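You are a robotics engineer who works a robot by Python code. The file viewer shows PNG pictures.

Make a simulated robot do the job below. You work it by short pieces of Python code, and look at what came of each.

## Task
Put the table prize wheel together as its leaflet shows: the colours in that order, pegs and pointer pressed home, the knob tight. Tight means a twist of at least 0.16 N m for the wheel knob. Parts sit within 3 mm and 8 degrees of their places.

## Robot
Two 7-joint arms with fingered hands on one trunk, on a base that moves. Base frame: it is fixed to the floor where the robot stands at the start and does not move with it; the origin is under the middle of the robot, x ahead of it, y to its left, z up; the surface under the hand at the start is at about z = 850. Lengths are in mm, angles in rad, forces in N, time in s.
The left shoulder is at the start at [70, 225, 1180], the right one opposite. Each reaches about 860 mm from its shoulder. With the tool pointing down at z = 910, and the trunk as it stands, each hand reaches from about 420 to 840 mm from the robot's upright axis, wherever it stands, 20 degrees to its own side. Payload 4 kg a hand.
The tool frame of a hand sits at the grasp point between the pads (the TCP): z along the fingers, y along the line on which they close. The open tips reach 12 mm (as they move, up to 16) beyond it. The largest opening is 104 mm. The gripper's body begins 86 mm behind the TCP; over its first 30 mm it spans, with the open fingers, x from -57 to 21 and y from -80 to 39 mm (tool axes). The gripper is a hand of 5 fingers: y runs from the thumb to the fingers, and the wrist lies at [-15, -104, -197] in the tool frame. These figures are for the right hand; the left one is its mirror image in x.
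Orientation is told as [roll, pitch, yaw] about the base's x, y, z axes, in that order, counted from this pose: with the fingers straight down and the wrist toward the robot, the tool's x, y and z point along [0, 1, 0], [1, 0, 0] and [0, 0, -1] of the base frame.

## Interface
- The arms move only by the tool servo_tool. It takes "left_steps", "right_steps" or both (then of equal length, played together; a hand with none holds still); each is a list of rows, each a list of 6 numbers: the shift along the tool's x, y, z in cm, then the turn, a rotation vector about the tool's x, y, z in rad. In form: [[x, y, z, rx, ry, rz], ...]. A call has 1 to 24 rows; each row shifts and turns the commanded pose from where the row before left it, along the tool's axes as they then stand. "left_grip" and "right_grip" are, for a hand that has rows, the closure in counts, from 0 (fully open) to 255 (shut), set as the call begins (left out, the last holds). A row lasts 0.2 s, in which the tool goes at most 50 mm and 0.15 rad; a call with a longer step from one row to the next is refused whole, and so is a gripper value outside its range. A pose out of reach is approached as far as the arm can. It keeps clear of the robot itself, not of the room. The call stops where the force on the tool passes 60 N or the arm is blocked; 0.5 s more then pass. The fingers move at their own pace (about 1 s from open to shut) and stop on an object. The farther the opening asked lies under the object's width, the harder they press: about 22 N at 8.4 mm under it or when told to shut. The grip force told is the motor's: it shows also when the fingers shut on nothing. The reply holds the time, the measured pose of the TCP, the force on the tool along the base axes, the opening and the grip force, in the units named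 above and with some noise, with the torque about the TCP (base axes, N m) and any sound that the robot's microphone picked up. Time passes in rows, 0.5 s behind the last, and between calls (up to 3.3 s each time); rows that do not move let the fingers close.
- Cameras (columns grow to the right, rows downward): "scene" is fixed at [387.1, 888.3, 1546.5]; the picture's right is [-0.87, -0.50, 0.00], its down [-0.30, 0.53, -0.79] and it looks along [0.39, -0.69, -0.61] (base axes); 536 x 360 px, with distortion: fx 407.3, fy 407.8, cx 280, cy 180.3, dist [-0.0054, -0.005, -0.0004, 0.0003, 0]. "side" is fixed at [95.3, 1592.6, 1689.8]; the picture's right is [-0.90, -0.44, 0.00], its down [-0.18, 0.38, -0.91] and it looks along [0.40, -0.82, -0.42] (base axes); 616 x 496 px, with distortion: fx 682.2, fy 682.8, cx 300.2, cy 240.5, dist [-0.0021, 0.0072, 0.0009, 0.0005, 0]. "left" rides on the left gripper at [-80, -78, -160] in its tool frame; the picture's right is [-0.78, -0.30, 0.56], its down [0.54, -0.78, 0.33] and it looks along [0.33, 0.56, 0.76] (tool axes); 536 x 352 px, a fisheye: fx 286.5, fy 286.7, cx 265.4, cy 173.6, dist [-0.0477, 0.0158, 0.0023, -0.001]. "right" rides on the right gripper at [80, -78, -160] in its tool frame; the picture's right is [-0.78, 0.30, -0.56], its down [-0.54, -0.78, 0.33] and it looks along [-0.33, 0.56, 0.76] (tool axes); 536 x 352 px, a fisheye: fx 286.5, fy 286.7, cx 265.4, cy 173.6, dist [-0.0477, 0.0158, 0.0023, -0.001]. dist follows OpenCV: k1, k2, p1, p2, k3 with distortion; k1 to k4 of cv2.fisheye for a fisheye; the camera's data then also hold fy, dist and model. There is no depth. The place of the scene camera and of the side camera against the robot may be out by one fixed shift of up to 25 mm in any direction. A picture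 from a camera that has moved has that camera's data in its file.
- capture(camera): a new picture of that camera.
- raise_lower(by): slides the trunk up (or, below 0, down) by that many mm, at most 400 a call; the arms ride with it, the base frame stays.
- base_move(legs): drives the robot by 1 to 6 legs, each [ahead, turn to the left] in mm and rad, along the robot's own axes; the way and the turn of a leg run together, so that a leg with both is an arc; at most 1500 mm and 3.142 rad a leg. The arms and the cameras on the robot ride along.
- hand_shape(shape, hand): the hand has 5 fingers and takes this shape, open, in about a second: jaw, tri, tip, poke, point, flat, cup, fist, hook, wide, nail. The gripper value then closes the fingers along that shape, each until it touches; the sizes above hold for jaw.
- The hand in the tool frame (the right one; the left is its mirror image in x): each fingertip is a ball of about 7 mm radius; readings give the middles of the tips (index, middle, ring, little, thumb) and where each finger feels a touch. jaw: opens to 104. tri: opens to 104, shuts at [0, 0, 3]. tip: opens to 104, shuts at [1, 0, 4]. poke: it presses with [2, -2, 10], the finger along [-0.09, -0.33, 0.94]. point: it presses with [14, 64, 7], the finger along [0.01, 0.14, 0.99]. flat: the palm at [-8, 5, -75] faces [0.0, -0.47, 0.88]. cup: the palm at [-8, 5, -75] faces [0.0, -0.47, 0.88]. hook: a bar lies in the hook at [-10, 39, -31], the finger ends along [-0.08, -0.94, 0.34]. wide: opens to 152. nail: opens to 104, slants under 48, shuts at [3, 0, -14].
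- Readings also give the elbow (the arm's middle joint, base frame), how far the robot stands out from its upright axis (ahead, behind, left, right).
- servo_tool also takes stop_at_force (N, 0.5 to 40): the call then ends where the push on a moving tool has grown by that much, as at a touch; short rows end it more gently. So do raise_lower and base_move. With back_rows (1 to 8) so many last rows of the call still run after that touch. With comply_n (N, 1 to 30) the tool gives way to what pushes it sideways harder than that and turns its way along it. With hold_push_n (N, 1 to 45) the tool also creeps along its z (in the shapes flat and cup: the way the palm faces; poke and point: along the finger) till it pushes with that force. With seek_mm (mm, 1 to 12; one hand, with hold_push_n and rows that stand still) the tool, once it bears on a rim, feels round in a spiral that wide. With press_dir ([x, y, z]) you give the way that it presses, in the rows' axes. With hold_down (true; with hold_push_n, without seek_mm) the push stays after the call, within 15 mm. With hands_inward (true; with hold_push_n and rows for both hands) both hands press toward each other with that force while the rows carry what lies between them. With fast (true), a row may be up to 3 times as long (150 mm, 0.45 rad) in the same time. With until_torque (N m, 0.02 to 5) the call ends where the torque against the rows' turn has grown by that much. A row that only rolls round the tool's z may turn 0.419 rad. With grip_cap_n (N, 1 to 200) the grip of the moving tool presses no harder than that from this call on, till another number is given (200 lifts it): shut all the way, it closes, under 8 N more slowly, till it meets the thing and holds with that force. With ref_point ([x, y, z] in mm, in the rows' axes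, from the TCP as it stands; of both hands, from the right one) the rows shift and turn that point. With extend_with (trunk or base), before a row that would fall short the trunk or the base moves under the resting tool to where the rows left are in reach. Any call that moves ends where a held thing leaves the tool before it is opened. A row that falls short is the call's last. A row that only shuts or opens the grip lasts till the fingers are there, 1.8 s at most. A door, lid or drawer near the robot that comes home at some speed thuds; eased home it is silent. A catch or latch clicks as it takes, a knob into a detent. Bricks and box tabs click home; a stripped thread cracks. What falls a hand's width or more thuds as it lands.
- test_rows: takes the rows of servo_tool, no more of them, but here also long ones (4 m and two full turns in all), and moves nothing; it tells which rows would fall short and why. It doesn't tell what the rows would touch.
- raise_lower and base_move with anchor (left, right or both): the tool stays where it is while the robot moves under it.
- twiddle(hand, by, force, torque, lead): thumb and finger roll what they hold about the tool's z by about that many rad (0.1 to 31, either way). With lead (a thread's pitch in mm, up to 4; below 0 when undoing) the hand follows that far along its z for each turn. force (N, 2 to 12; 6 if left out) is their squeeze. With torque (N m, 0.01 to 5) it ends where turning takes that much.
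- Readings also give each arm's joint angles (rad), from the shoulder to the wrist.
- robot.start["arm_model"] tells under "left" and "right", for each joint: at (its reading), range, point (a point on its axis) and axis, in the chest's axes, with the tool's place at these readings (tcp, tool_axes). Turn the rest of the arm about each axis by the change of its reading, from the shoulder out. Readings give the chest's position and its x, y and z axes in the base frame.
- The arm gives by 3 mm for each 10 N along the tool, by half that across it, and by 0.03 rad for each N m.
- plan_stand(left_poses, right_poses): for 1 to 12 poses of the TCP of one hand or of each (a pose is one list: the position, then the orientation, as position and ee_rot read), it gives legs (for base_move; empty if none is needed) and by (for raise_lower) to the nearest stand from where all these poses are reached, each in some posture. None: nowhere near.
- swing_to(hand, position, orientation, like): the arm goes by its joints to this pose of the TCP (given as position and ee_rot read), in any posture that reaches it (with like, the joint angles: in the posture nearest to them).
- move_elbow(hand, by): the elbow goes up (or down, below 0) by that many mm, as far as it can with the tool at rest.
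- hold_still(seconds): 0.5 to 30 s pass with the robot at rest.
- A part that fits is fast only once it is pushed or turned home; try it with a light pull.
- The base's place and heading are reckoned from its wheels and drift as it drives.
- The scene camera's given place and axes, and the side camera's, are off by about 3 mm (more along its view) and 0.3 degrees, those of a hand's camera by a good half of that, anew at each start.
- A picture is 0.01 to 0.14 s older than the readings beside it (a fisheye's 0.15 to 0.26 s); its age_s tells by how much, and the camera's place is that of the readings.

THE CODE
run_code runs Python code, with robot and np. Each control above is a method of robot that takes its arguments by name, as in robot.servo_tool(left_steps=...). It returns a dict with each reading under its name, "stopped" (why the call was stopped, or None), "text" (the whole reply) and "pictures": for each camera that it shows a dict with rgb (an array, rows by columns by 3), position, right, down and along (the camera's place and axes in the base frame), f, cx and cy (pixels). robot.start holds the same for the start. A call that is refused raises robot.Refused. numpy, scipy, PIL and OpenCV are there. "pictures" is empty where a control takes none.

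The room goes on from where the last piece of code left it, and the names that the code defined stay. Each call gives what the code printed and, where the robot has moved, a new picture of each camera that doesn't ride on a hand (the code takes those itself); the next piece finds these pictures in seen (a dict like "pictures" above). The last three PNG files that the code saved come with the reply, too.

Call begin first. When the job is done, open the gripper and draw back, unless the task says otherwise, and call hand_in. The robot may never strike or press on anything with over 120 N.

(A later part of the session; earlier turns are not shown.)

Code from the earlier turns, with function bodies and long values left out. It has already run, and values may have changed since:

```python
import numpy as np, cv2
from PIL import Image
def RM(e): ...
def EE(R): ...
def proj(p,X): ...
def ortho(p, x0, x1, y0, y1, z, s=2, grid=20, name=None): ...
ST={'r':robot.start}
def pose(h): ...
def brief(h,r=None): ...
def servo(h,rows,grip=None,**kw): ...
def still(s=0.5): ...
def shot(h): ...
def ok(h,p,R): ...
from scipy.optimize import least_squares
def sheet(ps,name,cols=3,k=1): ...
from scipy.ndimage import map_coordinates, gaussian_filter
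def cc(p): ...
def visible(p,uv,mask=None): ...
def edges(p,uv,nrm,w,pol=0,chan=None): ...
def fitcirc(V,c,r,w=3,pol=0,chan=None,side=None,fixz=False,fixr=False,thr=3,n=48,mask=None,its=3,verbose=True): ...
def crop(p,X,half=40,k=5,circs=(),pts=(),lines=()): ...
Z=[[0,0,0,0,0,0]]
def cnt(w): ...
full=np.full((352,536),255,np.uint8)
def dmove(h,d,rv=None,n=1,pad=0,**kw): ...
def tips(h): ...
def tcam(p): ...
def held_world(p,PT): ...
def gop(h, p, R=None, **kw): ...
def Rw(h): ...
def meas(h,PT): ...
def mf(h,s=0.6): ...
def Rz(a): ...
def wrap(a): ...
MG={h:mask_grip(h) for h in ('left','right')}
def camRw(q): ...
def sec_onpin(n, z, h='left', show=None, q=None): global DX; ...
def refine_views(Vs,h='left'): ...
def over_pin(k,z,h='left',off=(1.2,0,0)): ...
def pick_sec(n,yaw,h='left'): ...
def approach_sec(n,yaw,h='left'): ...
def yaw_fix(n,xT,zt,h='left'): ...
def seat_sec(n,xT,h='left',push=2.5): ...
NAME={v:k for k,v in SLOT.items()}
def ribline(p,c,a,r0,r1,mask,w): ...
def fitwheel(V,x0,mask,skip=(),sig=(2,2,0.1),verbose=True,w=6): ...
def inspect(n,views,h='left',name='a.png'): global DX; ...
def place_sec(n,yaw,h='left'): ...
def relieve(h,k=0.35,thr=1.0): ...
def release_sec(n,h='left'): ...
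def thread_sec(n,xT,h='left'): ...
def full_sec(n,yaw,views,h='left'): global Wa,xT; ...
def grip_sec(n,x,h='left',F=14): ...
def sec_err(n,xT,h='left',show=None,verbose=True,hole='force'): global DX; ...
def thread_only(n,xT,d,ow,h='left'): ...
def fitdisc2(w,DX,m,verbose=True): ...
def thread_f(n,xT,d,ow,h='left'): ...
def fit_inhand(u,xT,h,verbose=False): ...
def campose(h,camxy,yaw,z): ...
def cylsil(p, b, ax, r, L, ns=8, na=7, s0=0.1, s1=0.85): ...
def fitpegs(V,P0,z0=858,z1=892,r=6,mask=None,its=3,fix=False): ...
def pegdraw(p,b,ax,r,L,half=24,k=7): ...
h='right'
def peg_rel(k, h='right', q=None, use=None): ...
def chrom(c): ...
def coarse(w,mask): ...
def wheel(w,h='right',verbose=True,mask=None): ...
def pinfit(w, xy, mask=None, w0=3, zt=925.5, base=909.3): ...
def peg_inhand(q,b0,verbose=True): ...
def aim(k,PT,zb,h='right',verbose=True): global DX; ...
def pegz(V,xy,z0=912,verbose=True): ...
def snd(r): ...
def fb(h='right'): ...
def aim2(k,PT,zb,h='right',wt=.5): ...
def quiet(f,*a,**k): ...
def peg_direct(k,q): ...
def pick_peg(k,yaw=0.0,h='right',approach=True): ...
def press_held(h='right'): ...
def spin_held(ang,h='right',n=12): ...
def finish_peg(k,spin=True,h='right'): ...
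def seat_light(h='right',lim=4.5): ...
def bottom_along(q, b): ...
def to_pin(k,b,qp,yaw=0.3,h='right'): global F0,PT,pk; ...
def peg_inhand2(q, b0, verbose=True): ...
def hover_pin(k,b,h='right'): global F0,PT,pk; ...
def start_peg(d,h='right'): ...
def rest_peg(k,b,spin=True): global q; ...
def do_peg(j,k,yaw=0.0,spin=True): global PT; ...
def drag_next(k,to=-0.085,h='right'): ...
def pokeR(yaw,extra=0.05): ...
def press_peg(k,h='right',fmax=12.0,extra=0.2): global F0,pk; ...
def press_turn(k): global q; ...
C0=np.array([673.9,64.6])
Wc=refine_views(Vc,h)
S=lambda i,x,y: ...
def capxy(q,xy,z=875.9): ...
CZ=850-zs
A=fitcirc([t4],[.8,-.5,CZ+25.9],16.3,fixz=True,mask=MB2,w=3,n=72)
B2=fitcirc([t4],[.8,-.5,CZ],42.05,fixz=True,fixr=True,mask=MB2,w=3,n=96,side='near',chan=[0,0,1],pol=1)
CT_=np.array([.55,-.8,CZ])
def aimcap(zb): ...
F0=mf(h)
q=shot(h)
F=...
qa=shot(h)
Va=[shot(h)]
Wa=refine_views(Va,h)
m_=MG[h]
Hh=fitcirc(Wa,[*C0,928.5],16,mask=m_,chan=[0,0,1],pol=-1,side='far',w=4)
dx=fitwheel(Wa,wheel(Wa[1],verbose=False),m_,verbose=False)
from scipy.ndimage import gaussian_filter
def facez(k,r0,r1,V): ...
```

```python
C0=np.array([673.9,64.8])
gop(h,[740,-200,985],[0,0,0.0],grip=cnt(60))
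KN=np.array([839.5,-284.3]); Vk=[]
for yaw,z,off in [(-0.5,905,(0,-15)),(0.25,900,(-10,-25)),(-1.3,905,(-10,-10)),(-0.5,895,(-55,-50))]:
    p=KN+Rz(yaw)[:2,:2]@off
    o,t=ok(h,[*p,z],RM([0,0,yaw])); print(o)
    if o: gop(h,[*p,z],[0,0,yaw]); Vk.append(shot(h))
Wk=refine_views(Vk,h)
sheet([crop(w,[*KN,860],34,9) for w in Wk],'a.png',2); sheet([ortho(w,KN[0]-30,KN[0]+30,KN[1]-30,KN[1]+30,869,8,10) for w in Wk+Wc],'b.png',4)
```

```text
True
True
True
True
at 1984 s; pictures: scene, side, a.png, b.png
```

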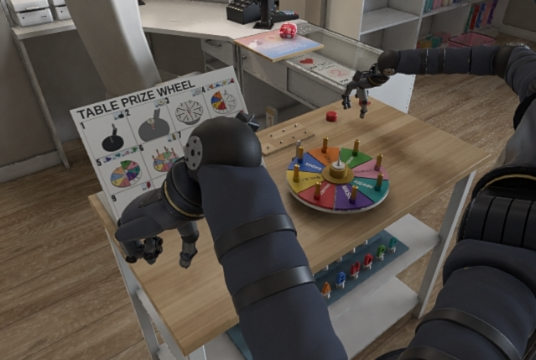

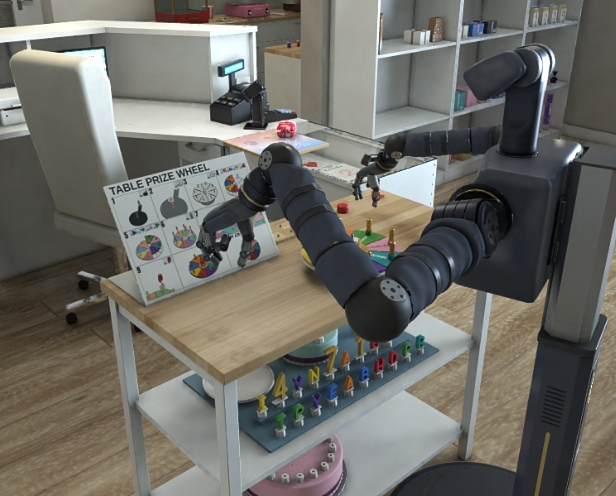

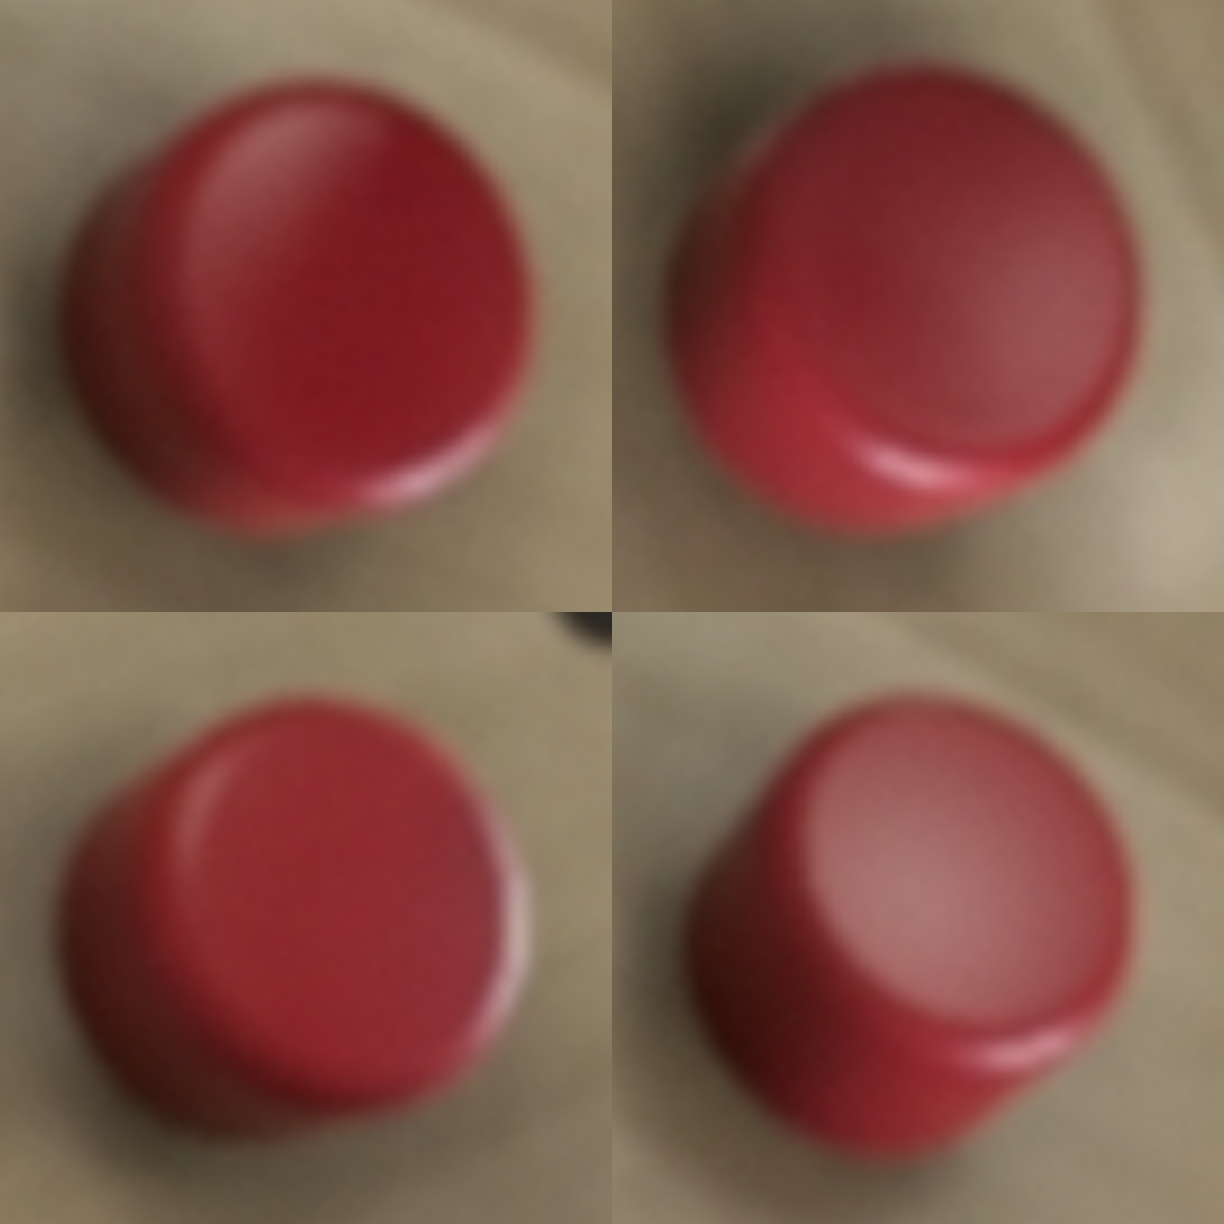

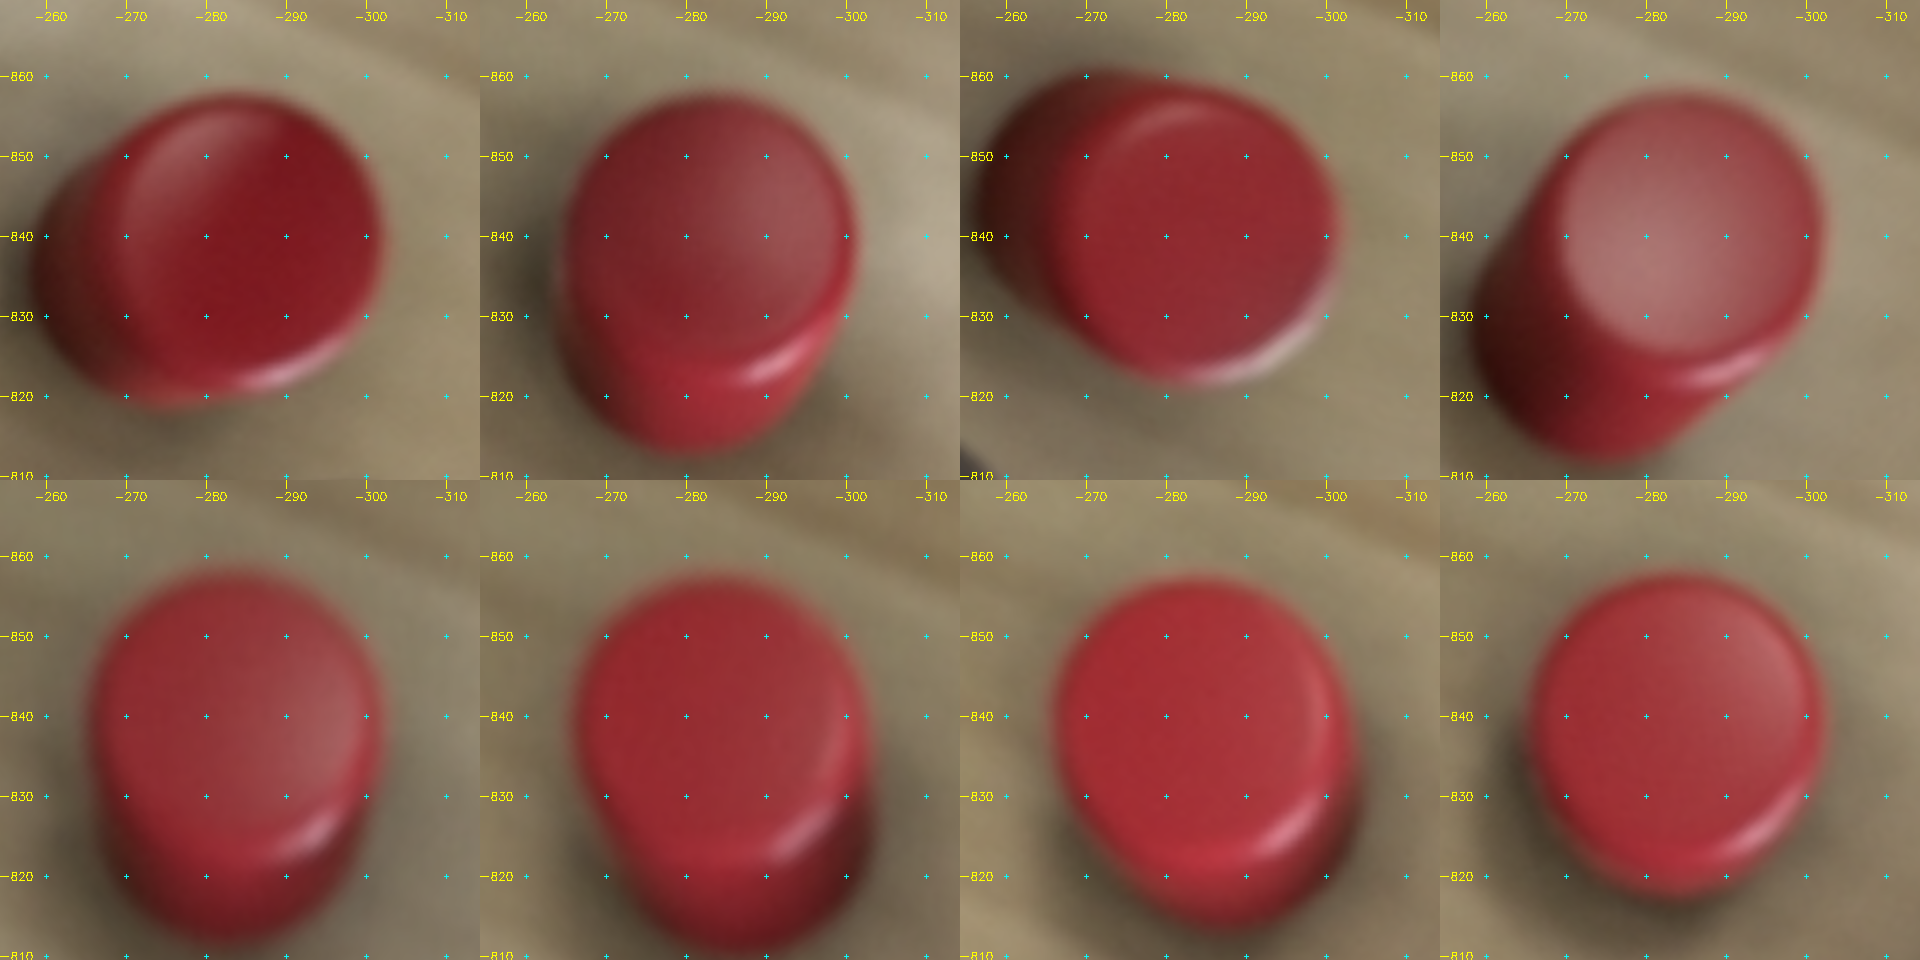

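```python
RC=np.array([1,-1.,0])
def fitcyl(V,x0,free=(0,1),mask=full,w0=4,verbose=True,kinds=(0,1,2)):
    # x: cx,cy,z0,L,r,tx,ty
    x=np.array(x0,float); free=list(free)
    def sil(p,x): return cylsil(p,x[:3],[x[5],x[6],1],x[4],x[3],ns=4,na=21,s0=.1,s1=.8)
    for it in range(3):
        D=[]
        for p in V:
            ch=chrom(p['rgb'].astype(float)); pp=dict(p); pp['rgb']=np.repeat(((ch[...,0]-ch[...,1])*400)[...,None],3,2)
            uv,nn,K=sil(p,x); e,st=edges(pp,uv,nn,w0 if it==0 else 2,-1); g=visible(p,uv,mask)&(st>8)&np.isin(K,kinds); D.append((p,g,e,nn))
        def f(y):
            z=x.copy(); z[free]=y
            return np.concatenate([((sil(p,z)[0]-e)*nn).sum(1)[g] for p,g,e,nn in D])
        s=least_squares(f,x[free],loss='soft_l1',f_scale=.3); x[free]=s.x
    if verbose: print(x.round(2),len(s.fun),np.median(abs(s.fun)).round(2))
    return x
KX=fitcyl(Wk,[*KN,850,19,18,0,0],free=(0,1,3,4))
gop(h,[*KX[:2],900],[0,0,-0.5],grip=cnt(54))
MK=full.copy(); cv2.ellipse(MK,(350,270),(78,70),0,0,360,0,-1); MK[:,330:]=0
for z in (866.5,865,865,865):
    q=shot(h); x=fitcyl([cc(q)],KX,mask=MK); t=held_world(q,[.3,-.3,0]); d=np.r_[x[:2]-t[:2],z-t[2]]; print(d.round(1))
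    if np.linalg.norm(d[:2])<.6 and abs(d[2])<1.0: break
    r=dmove(h,d,n=3,pad=1,**(dict(stop_at_force=4) if d[2]<-10 else {})); assert not r['stopped']; still()
q1=q
servo(h,Z*3,cnt(44),grip_cap_n=5); servo(h,Z*8,255,grip_cap_n=5); still(); tips(h); q2=shot(h); zs=np.mean([meas(h,[0,0,0])[2] for i in range(3)])
servo(h,Z*3,255,grip_cap_n=14); still(); tips(h); brief(h); q3=shot(h)
dmove(h,[0,0,10],n=2); dmove(h,[0,0,30],n=2,pad=1); still(); q4=shot(h); brief(h); tips(h)
KZ=850-zs; print('bottom in T',KZ)
sheet([pegdraw(tcam(a),[.3,-.3,KZ],[0,0,1],KX[4],KX[3],50,6) for a in (q1,q2,q3,q4)],'a.png',2)
```

```text
[ 839.13 -283.51  850.     18.62   18.7     0.      0.  ] 188 0.34
[ 838.56 -282.41  850.     18.62   18.7     0.      0.  ] 48 0.22
[ -1.1   2.2 -33.2]
[ 839.17 -283.19  850.     18.62   18.7     0.      0.  ] 47 0.26
[-0.2 -0.2 -0.6]
tips [[7.3, 22.0, 4.2], [-8.6, 22.4, 4.0]] [0.8, -23.9, 2.7] touch [[6.0, 16.4, 4.0], [-9.3, 17.7, 3.0], None, None, [0.0, -18.8, -0.3]]
tips [[9.1, 19.8, 3.7], [-8.6, 22.4, 4.0]] [-0.6, -22.9, 2.4] touch [[6.5, 17.9, 3.6], [-9.7, 17.4, 3.9], None, None, [-0.9, -17.4, 1.4]]
right t 1993.2 p [838.5, -282.7, 866.0] e [0.003, 0.002, -0.493] F [0.3, 0.1, 0.5] T [-0.03, -0.02, 0.0] w 30.4 g 14.2 stop None
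right t 1995.5 p [839.5, -283.5, 904.2] e [0.003, 0.002, -0.493] F [0.5, -1.0, 0.2] T [-0.01, 0.03, 0.01] w 29.1 g 14.2 stop None
tips [[9.1, 19.8, 3.7], [-10.2, 21.9, 4.3]] [0.9, -23.1, 2.6] touch [[6.3, 16.7, 4.3], [-9.4, 17.0, 3.9], None, None, [-0.4, -18.4, 1.4]]
bottom in T -15.683260134675493
at 1996 s; pictures: scene, side, a.png
```

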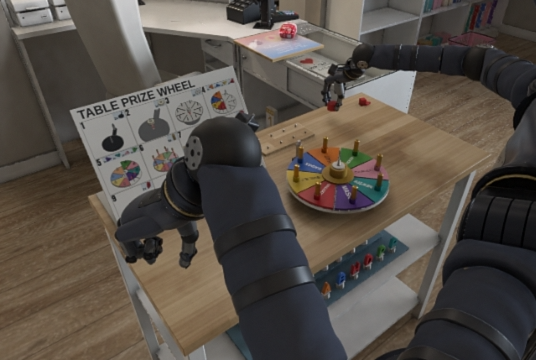

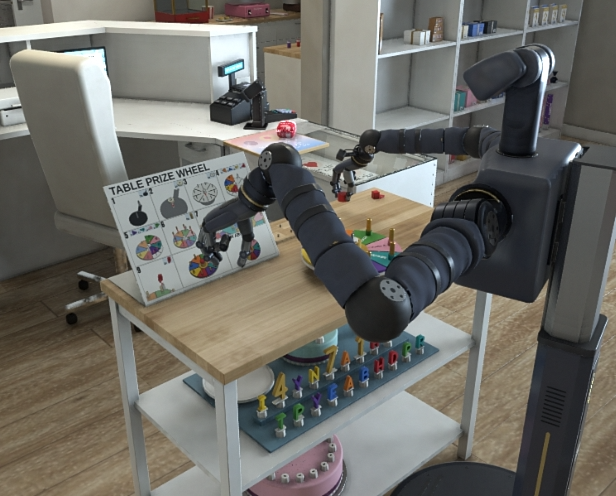

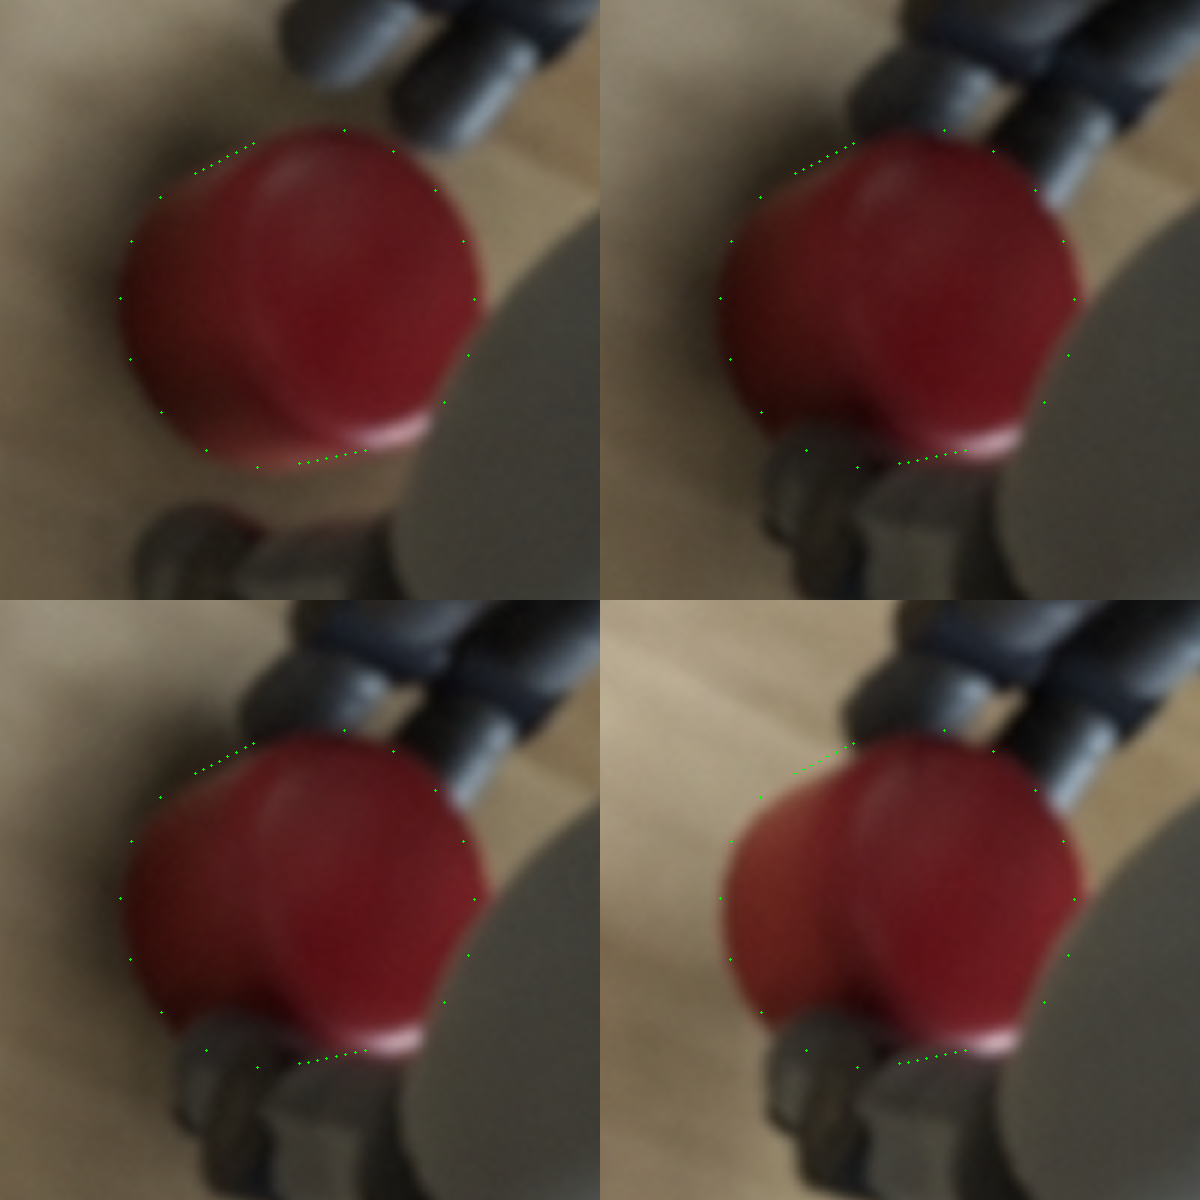

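```python
MK2=MK.copy(); cv2.circle(MK2,(246,252),14,0,-1); MK2[245:,240:]=0
xk=fitcyl([tcam(q4)],[.3,-.6,KZ,20,18.3,0,0],free=(0,1,4),mask=MK2); xk1=fitcyl([tcam(q4)],xk,free=(0,1,3),mask=MK2)
ims=[pegdraw(tcam(q4),xk[:3],[0,0,1],xk[4],xk[3],45,7)]
dmove(h,[0,0,90],n=3); gop(h,[720,-20,995],[0,0,0.2]); Vh=[shot(h)]
print([ (y,ok(h,[*C0,955],RM([0,0,y]))[0]) for y in (-2.0,-1.6,-1.2,-.8,1.2,1.6,2.0,2.4,2.8)])
gop(h,[C0[0]+25,C0[1]-10,975],[0,0,0.9]); Vh.append(shot(h)); gop(h,[C0[0]+10,C0[1]+25,975],[0,0,1.6]); Vh.append(shot(h))
MKH=MG[h].copy(); cv2.circle(MKH,(254,226),40,0,-1)
Wh=refine_views(Vh,h); Hh=fitcirc(Wh,[*C0,928.6],15.9,mask=MKH,chan=[0,0,1],pol=-1,side='far',w=4)
ims+=[crop(w,[*Hh[:2],933],45,7,circs=[Hh,[*Hh[:2],941,3.5]]) for w in Wh]; sheet(ims,'a.png',2); print(ST['r']["right joints allow a turn about the tool's z of"] if "right joints allow a turn about the tool's z of" in ST['r'] else [k for k in ST['r'] if 'allow' in k])
```

```text
[ -0.9   -1.35 -15.68  20.    18.26   0.     0.  ] 32 0.13
[ -0.95  -1.35 -15.68  20.08  18.26   0.     0.  ] 31 0.11
[(-2.0, True), (-1.6, True), (-1.2, True), (-0.8, True), (1.2, True), (1.6, True), (2.0, True), (2.4, True), (2.8, True)]
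[673.61  63.86 929.86  16.04] n 76 views 3 med 0.08
[]
at 2004 s; pictures: scene, side, a.png
```

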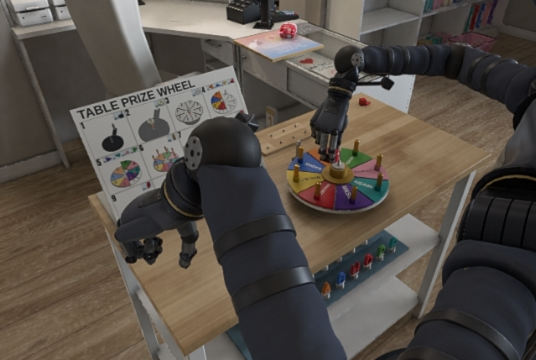

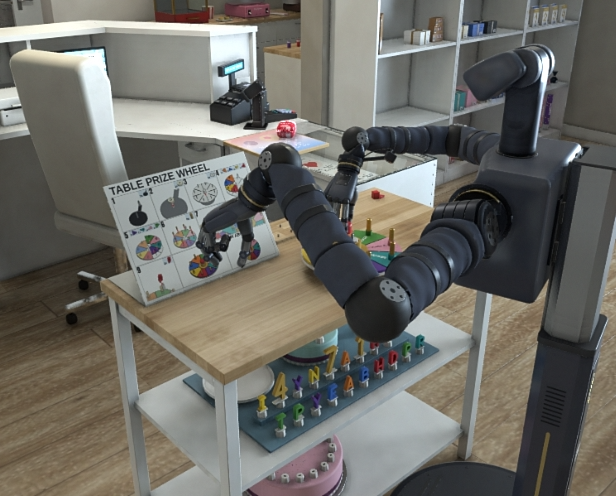

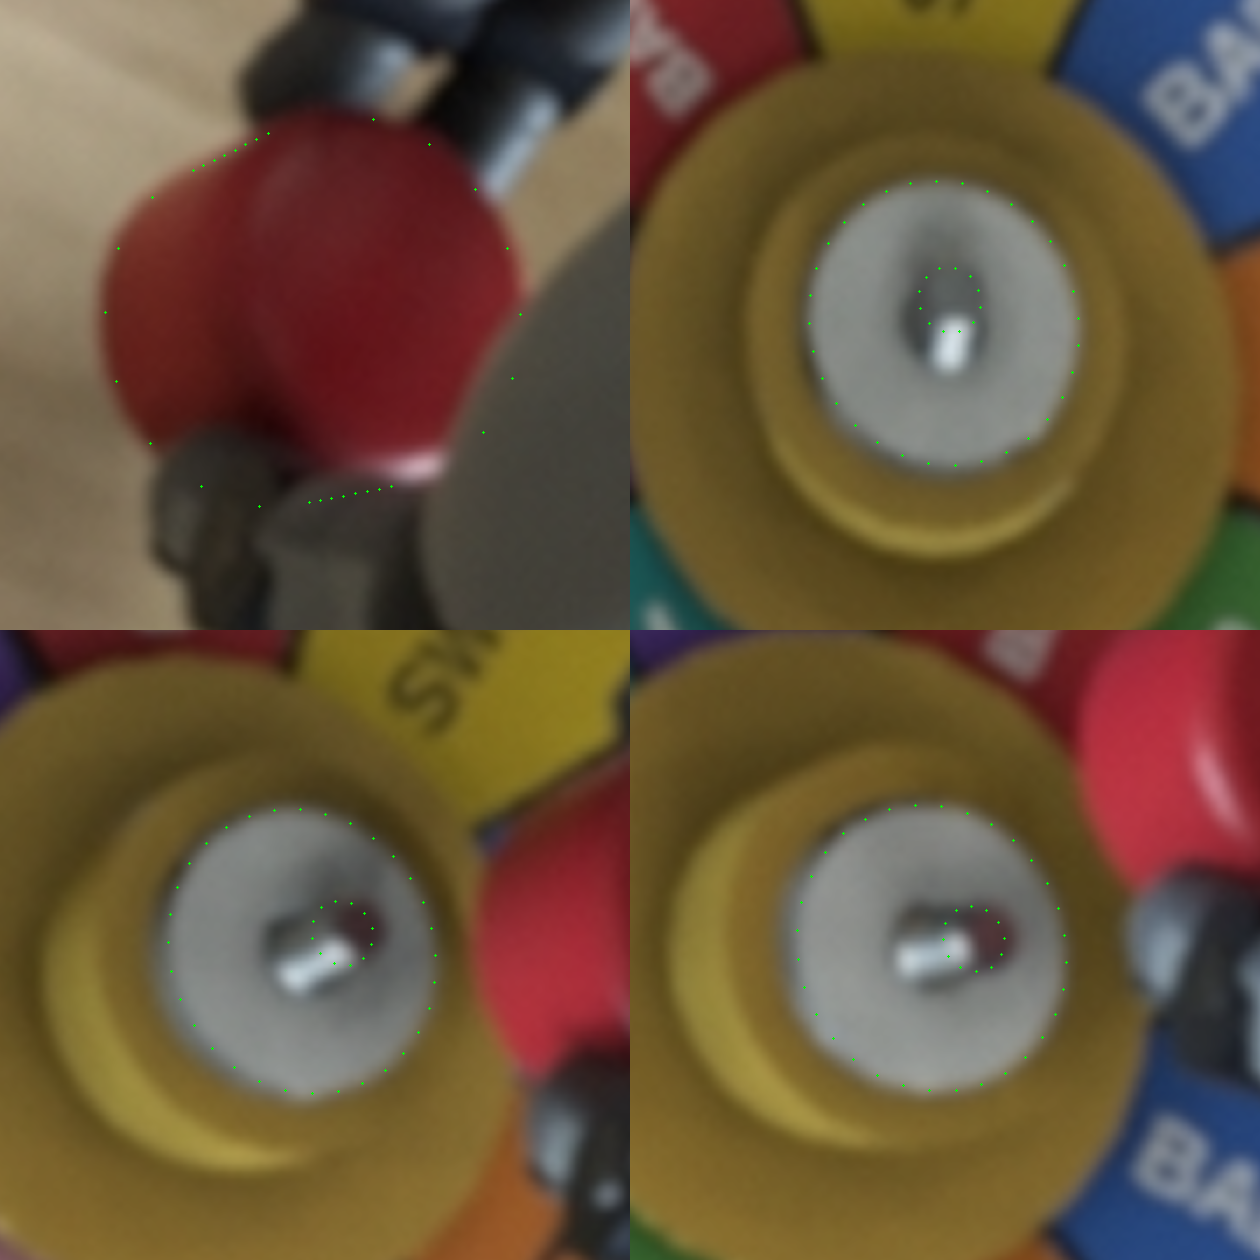

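```python
q=Vh[2]; xk=fitcyl([tcam(q)],[-.4,-1,KZ,20,18.3,0,0],free=(0,1),mask=MK2); ims=[pegdraw(tcam(q),xk[:3],[0,0,1],xk[4],xk[3],45,7)]
Y0=2.3
gop(h,[*C0,1000],[0,0,Y0]); q=shot(h); w=cc(q); dx=wheel(w,mask=MKH); Hh=fitcirc([w],[*dx[:2],929.2],16,mask=MKH,chan=[0,0,1],pol=-1,side='far',w=4,fixz=True,fixr=True); HB=Hh[:2]-dx[:2]; print('hub-wheel',HB)
ims.append(crop(w,[*Hh[:2],940],45,7,circs=[Hh,[*Hh[:2],943.5,3.5]]))
xk=fitcyl([tcam(q)],xk,free=(0,1),mask=MK2); KT_=xk[:3].copy()
def aimk(zb):
    q=shot(h); dx=wheel(cc(q),mask=MKH,verbose=False); t=held_world(q,KT_); c=dx[:2]+HB; d=np.r_[c-t[:2],zb-t[2]]; print('  aim',d.round(1),t.round(1),dx.round(3)); return d,q,c
for zb in (960,950,948):
    d,q,c=aimk(zb); r=dmove(h,d,n=3,pad=1); still()
d,q,c=aimk(948); ims.append(crop(cc(q),[*c,940],45,7,circs=[[*c,929.2,16],[*c,925.7,23],[*held_world(q,KT_),18.2]])); ims.append(pegdraw(tcam(q),xk[:3],[0,0,1],xk[4],xk[3],45,7)); sheet(ims,'a.png',2)
print(ST['r']['right_joint angles'],ST['r']['right_elbow'])
```

```text
[ -0.47  -0.3  -15.68  20.    18.3    0.     0.  ] 23 0.74
wheel [674.2474  65.3227  -1.625 ] rim 0 pins [] ribs [] sec [(0, 52, 0.96), (1, 27, 0.31), (2, 29, 0.17), (3, 25, 0.29), (5, 29, 0.56), (6, 47, 0.24), (7, 50, 0.63)]
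[674.04  64.8  929.2   16.  ] n 8 views 1 med 0.06
hub-wheel [-0.20333019 -0.52602936]
[ -0.02   0.08 -15.68  20.    18.3    0.     0.  ] 30 0.42
  aim [ -0.6  -0.7 -25.1] [674.6  65.5 985.1] [674.255  65.313  -1.625]
  aim [-0.3 -1.1 -9.7] [674.   65.5 959.7] [673.925  64.897  -1.624]
  aim [-0.2  0.6 -3. ] [673.7  63.8 951. ] [673.698  64.928  -1.623]
  aim [0.3 0.5 1.6] [673.1  63.4 946.4] [673.664  64.387  -1.624]
[1.372, 0.627, -1.335, 1.532, 2.047, -1.641, -1.468] [517.0, -203.4, 1130.4]
at 2010 s; pictures: scene, side, a.png
```

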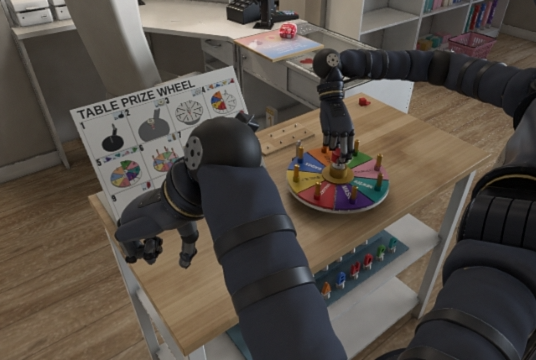

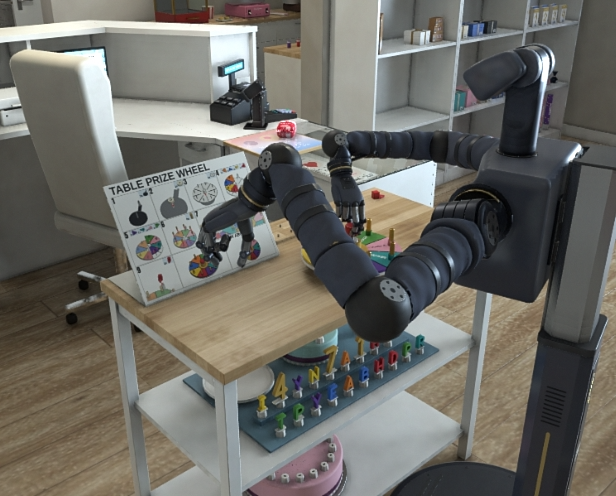

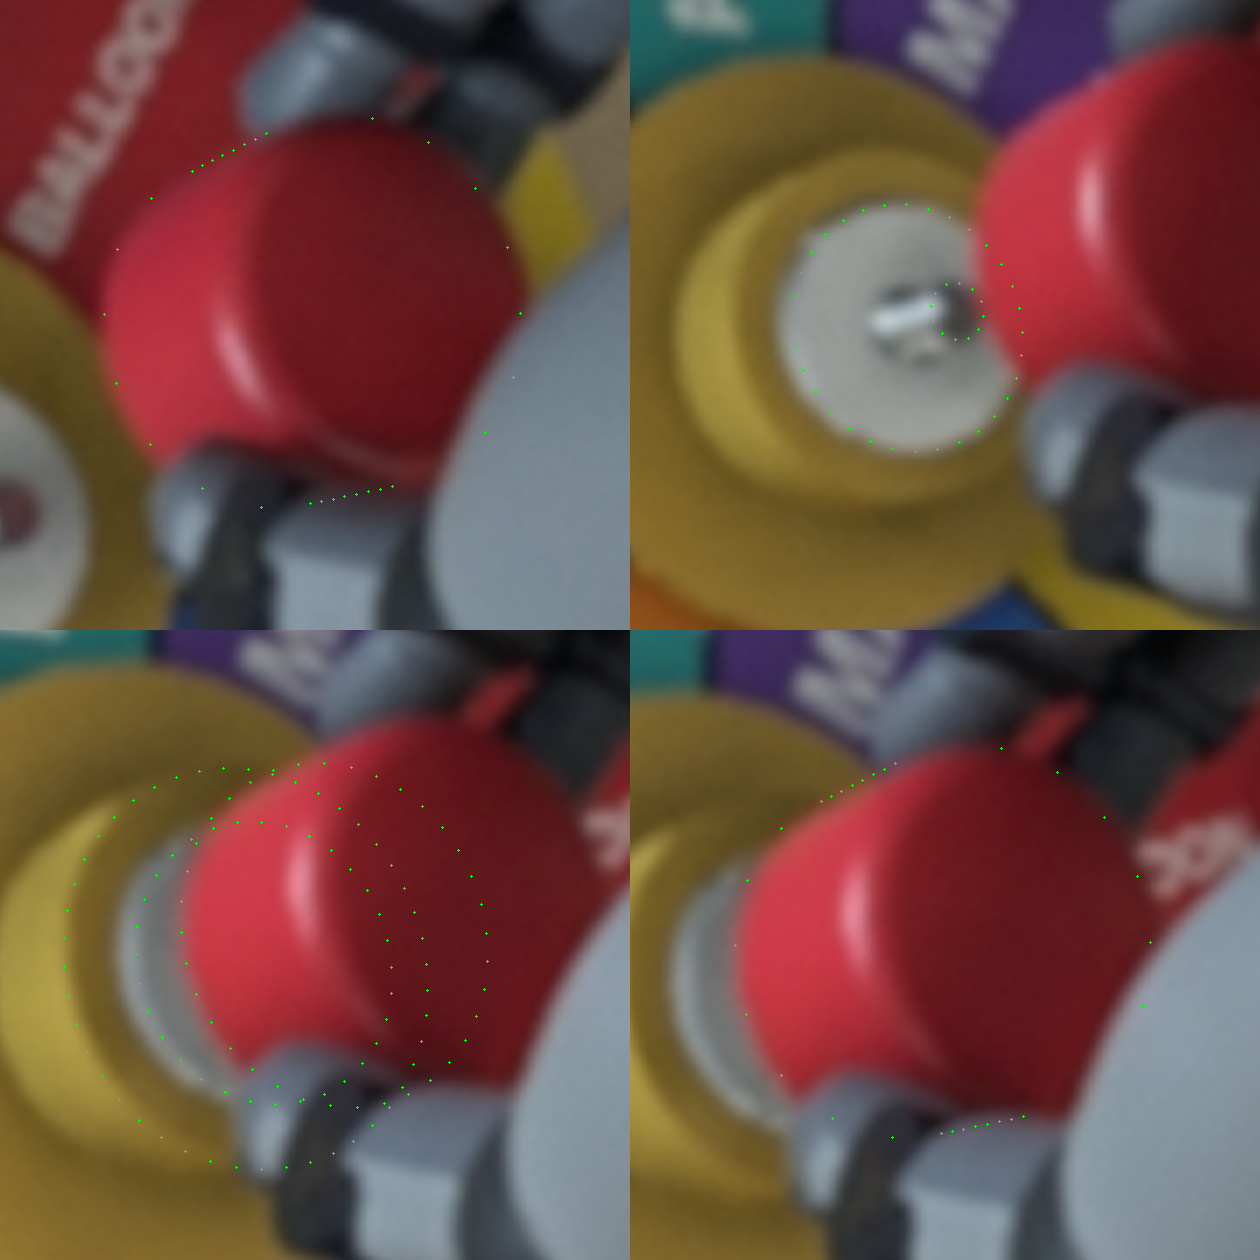

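```python
KT_=np.array([-.4,-.5,KZ])
def mt(h='right',n=4):
    T=[];F=[]
    for i in range(n): r=still(); T.append(r[h+'_wrist_torque']); F.append(r[h+'_mean force'])
    return np.mean(F,0),np.mean(T,0)
dmove(h,[-.4,.4,0],pad=1); F0,T0=mt(); print(F0,T0); d,q,c=aimk(946)
r=dmove(h,[d[0]*.5,d[1]*.5,-14],n=14,stop_at_force=2); print(snd(r)); F=mf(h)-F0; print(F); d,q,c=aimk(946)
xk2=fitcyl([tcam(q)],xk,free=(0,1),mask=MK2)
r=servo(h,Z*6,hold_push_n=3); print(snd(r),mf(h)-F0); d,q2,c=aimk(946)
sheet([pegdraw(tcam(a),KT_,[0,0,1],xk[4],xk[3],45,7) for a in (q,q2)],'a.png',2); print([k for k in ST['r']])
```

```text
[ 0.085 -0.04  -0.24 ] [-0.005  -0.0075 -0.0025]
  aim [ 0.1 -0.5 -0.1] [673.   64.8 946.1] [673.386  64.86   -1.624]
["stopped in row 3 (right hand): the force on the tool changed by as much as was asked; the commanded pose now lies on the row's line, as far along as the tool got"]
[-0.575  0.07   0.81 ]
  aim [ 0.5 -0.5  0. ] [672.7  64.8 946. ] [673.439  64.835  -1.624]
[ -0.15  -1.11 -15.68  20.    18.3    0.     0.  ] 33 0.34
[] [0.485 0.44  2.82 ]
  aim [ 0.4 -0.5 -0.3] [673.6  65.7 946.3] [674.205  65.728  -1.624]
['stopped', 'text', 'clock', 'left_position', 'left_ee_rot', 'left_wrist_force', 'left_mean force', 'left_wrist_torque', 'left_grip_width', 'left_grip_force', 'left_shape', 'left_fingertips', 'left_joint angles', 'left_elbow', 'right_position', 'right_ee_rot', 'right_wrist_force', 'right_mean force', 'right_wrist_torque', 'right_grip_width', 'right_grip_force', 'right_shape', 'right_fingertips', 'right_touch', 'right_joint angles', 'right_elbow', 'trunk travel left (down, up)', 'robot x, y, heading', 'stands out', 'chest position', 'chest axes', 'pictures']
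at 2016 s; pictures: scene, side, a.png
```

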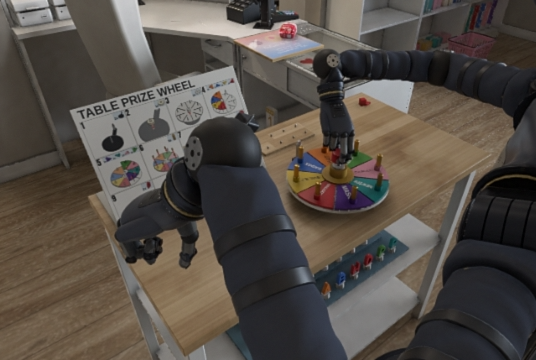

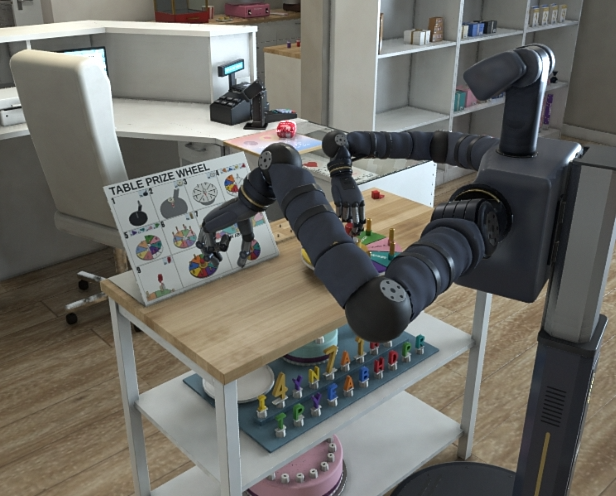

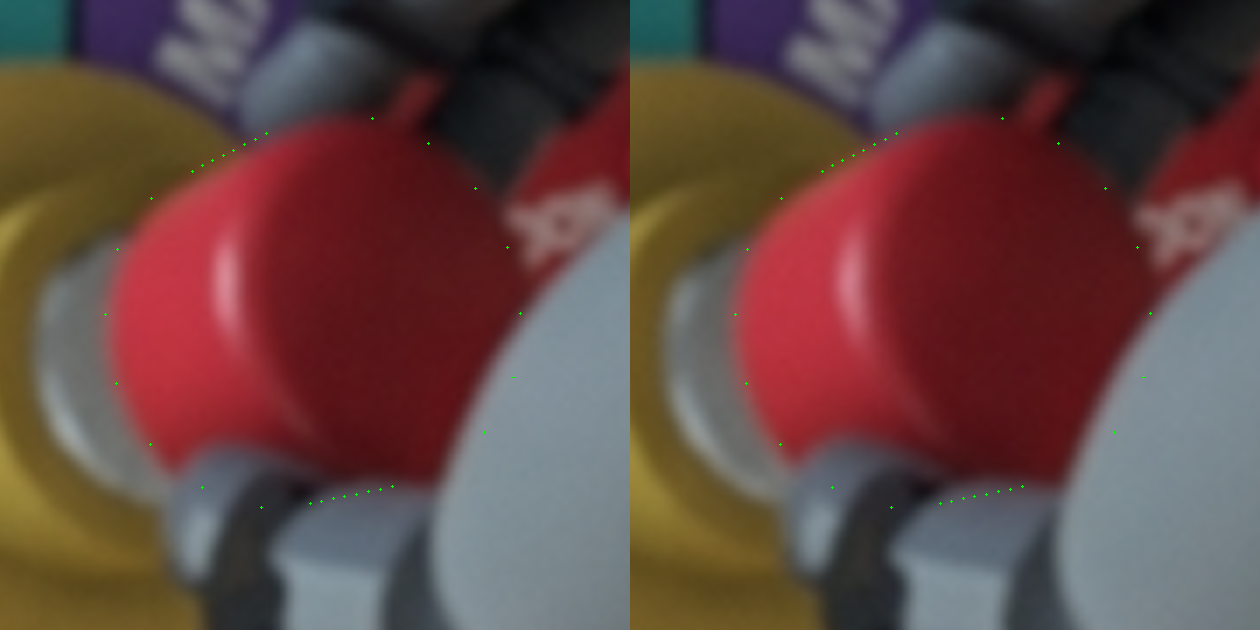

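```python
r=servo(h,Z*4,hold_push_n=4,seek_mm=2.5); print(snd(r)); print(mf(h)-F0); d,q,c=aimk(946); tips(h)
xk2=fitcyl([tcam(q)],xk,free=(0,1),mask=MK2)
Image.fromarray(pegdraw(tcam(q),KT_,[0,0,1],xk[4],xk[3],55,7)).save('a.png')
```

```text
['the right tool went since the first touch: [-1.3, -1.1, -10.2]', 'stopped in row 4 (right hand): it sank and bears again, or is held from two sides; the commanded pose is now the measured one']
[ 0.245 -0.37   1.33 ]
  aim [ 2.   0.1 10. ] [672.3  64.7 936. ] [674.422  65.308  -1.623]
tips [[8.0, 19.5, 3.7], [-7.9, 19.6, 3.6]] [-0.4, -23.7, 2.8] touch [[5.2, 16.7, 4.2], [-7.5, 16.5, 3.2], None, None, [0.1, -19.9, 0.6]]
[ -0.42  -1.01 -15.68  20.    18.3    0.     0.  ] 31 0.47
at 2022 s; pictures: scene, side, a.png
```

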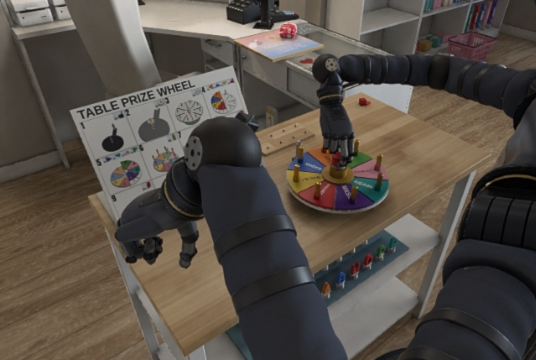

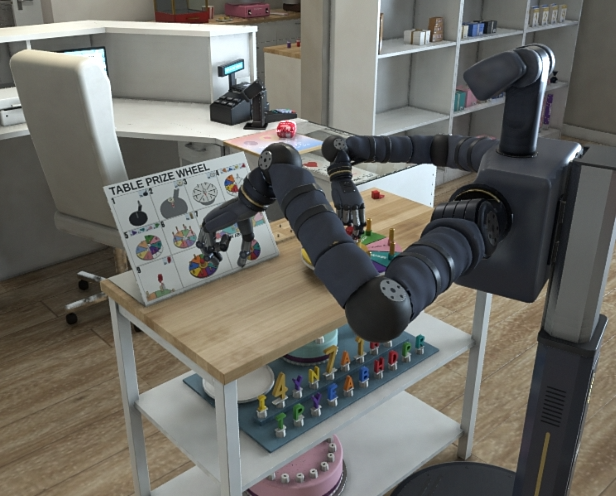

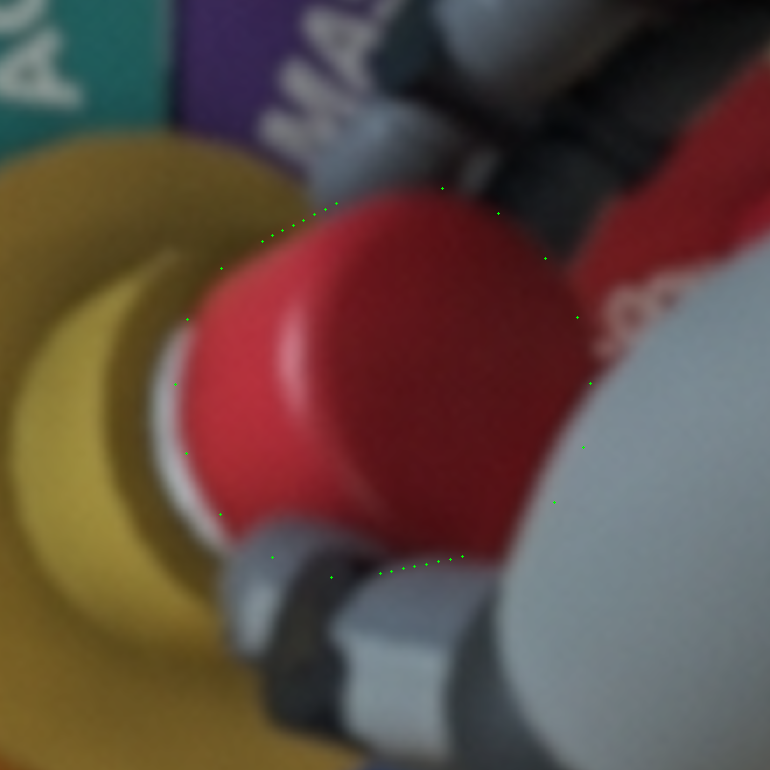

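```python
def kz(n=3): return np.mean([meas(h,KT_)[2] for i in range(n)])
def turn(a,push=3.5,tq=0.14,rs=0.12):
    n=int(np.ceil(abs(a)/rs)); y0=EE(pose(h)[1])[2]
    r=servo(h,[[0,0,0,0,0,a/n]]*n+Z*1,hold_push_n=push,until_torque=tq,ref_point=[-.9,-.4,0]); s_=snd(r); T1=r['right_wrist_torque']
    F,T=mt(n=2); y1=EE(pose(h)[1])[2]; print('turned',round(wrap(y0-y1),2),'yaw',round(y1,2),'z',kz().round(1),'F',(F-F0).round(1),'T',T1,(T-T0).round(3),'e',EE(pose(h)[1])[:2].round(3),s_)
    return r,F-F0,T-T0
for i in range(3):
    r,F,T=turn(1.2)
    if r['stopped']: break
    if np.hypot(*F[:2])>1: dmove(h,[F[0]*.35,F[1]*.35,0],pad=1)
q=shot(h); tips(h); print(wheel(cc(q),mask=MKH,verbose=False)); Image.fromarray(pegdraw(tcam(q),KT_,[0,0,1],xk[4],xk[3],55,7)).save('a.png')
```

```text
turned 1.2 yaw 1.1 z 935.6 F [0.9 2.4 2.8] T [0.08, -0.08, 0.05] [ 0.065 -0.053  0.032] e [ 0.039 -0.017] []
turned 1.2 yaw -0.1 z 935.0 F [1.8 0.5 4.5] T [-0.04, -0.16, 0.04] [-0.035 -0.132  0.013] e [0.031 0.018] []
turned 1.2 yaw -1.3 z 934.1 F [ 4.7 -1.2  2.9] T [-0.16, -0.07, 0.0] [-0.13  -0.038  0.038] e [-0.015  0.029] []
tips [[9.4, 19.3, 2.6], [-9.6, 21.7, 3.3]] [0.2, -22.9, 3.2] touch [[6.1, 15.8, 2.5], [-9.0, 16.3, 3.5], None, None, [0.2, -17.7, 0.5]]
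[674.03923858  63.1440653   -1.62461084]
at 2034 s; pictures: scene, side, a.png
```

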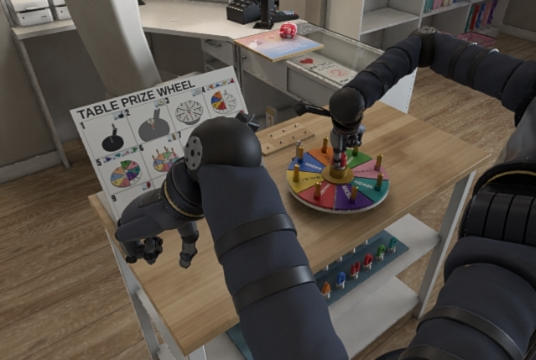

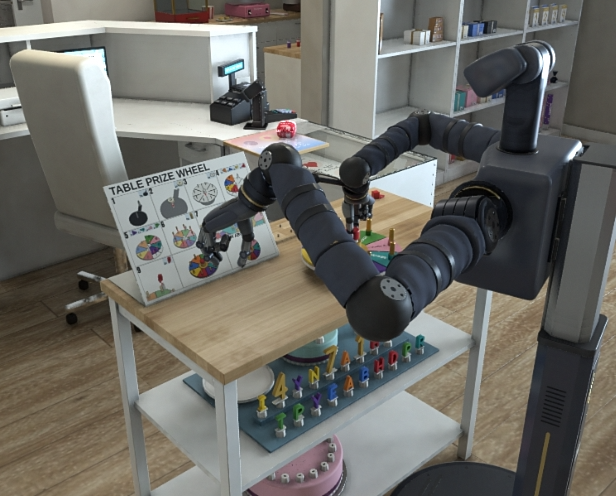

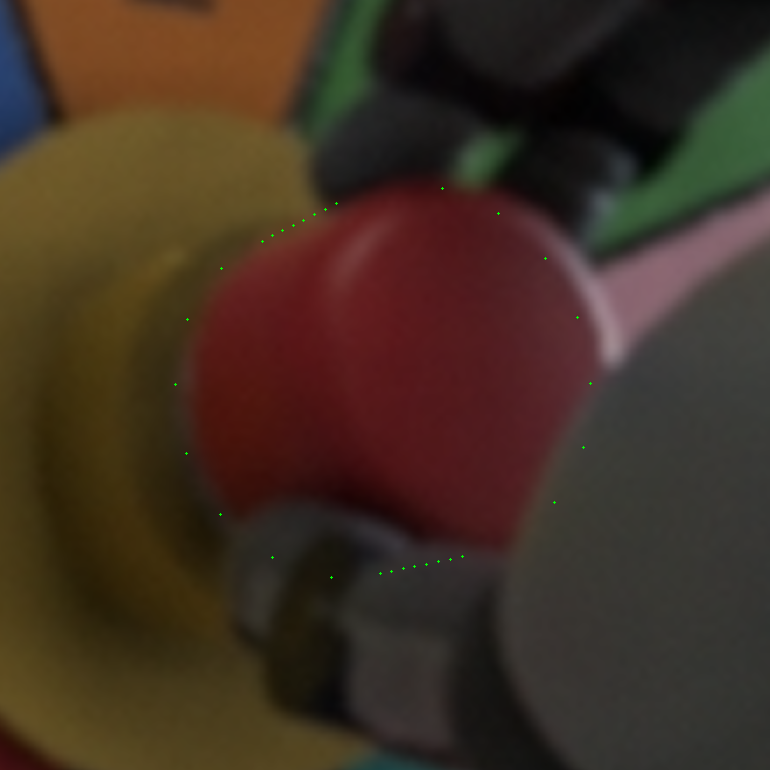

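```python
dmove(h,[1.4,-.4,.8],pad=1); servo(h,Z*3,cnt(54),grip_cap_n=6); still()
p,_=pose(h); gop(h,[p[0],p[1],p[2]+3],[0,0,-1.3]); Vn=[shot(h)]
for y in (-0.1,1.1,2.3):
    gop(h,[*C0,p[2]+3],[0,0,y]); Vn.append(shot(h))
Wn=[cc(q) for q in Vn]
xs=[fitcyl([w],[*C0,934.5,20,18.3,0,0],mask=MK) for w in Wn]
xa=fitcyl(Wn,[*C0,934.5,20,18.3,0,0],free=(0,1,2,5,6),mask=MK)
sheet([pegdraw(w,xa[:3],[xa[5],xa[6],1],xa[4],xa[3],45,7) for w in Wn],'a.png',2)
```

```text
[675.02  63.71 934.5   20.    18.3    0.     0.  ] 45 0.36
[673.98  63.89 934.5   20.    18.3    0.     0.  ] 49 0.72
[674.18  64.67 934.5   20.    18.3    0.     0.  ] 50 0.26
[673.48  64.7  934.5   20.    18.3    0.     0.  ] 40 0.56
[674.15  64.44 934.95  20.    18.3   -0.01  -0.02] 184 0.54
at 2047 s; pictures: scene, side, a.png
```

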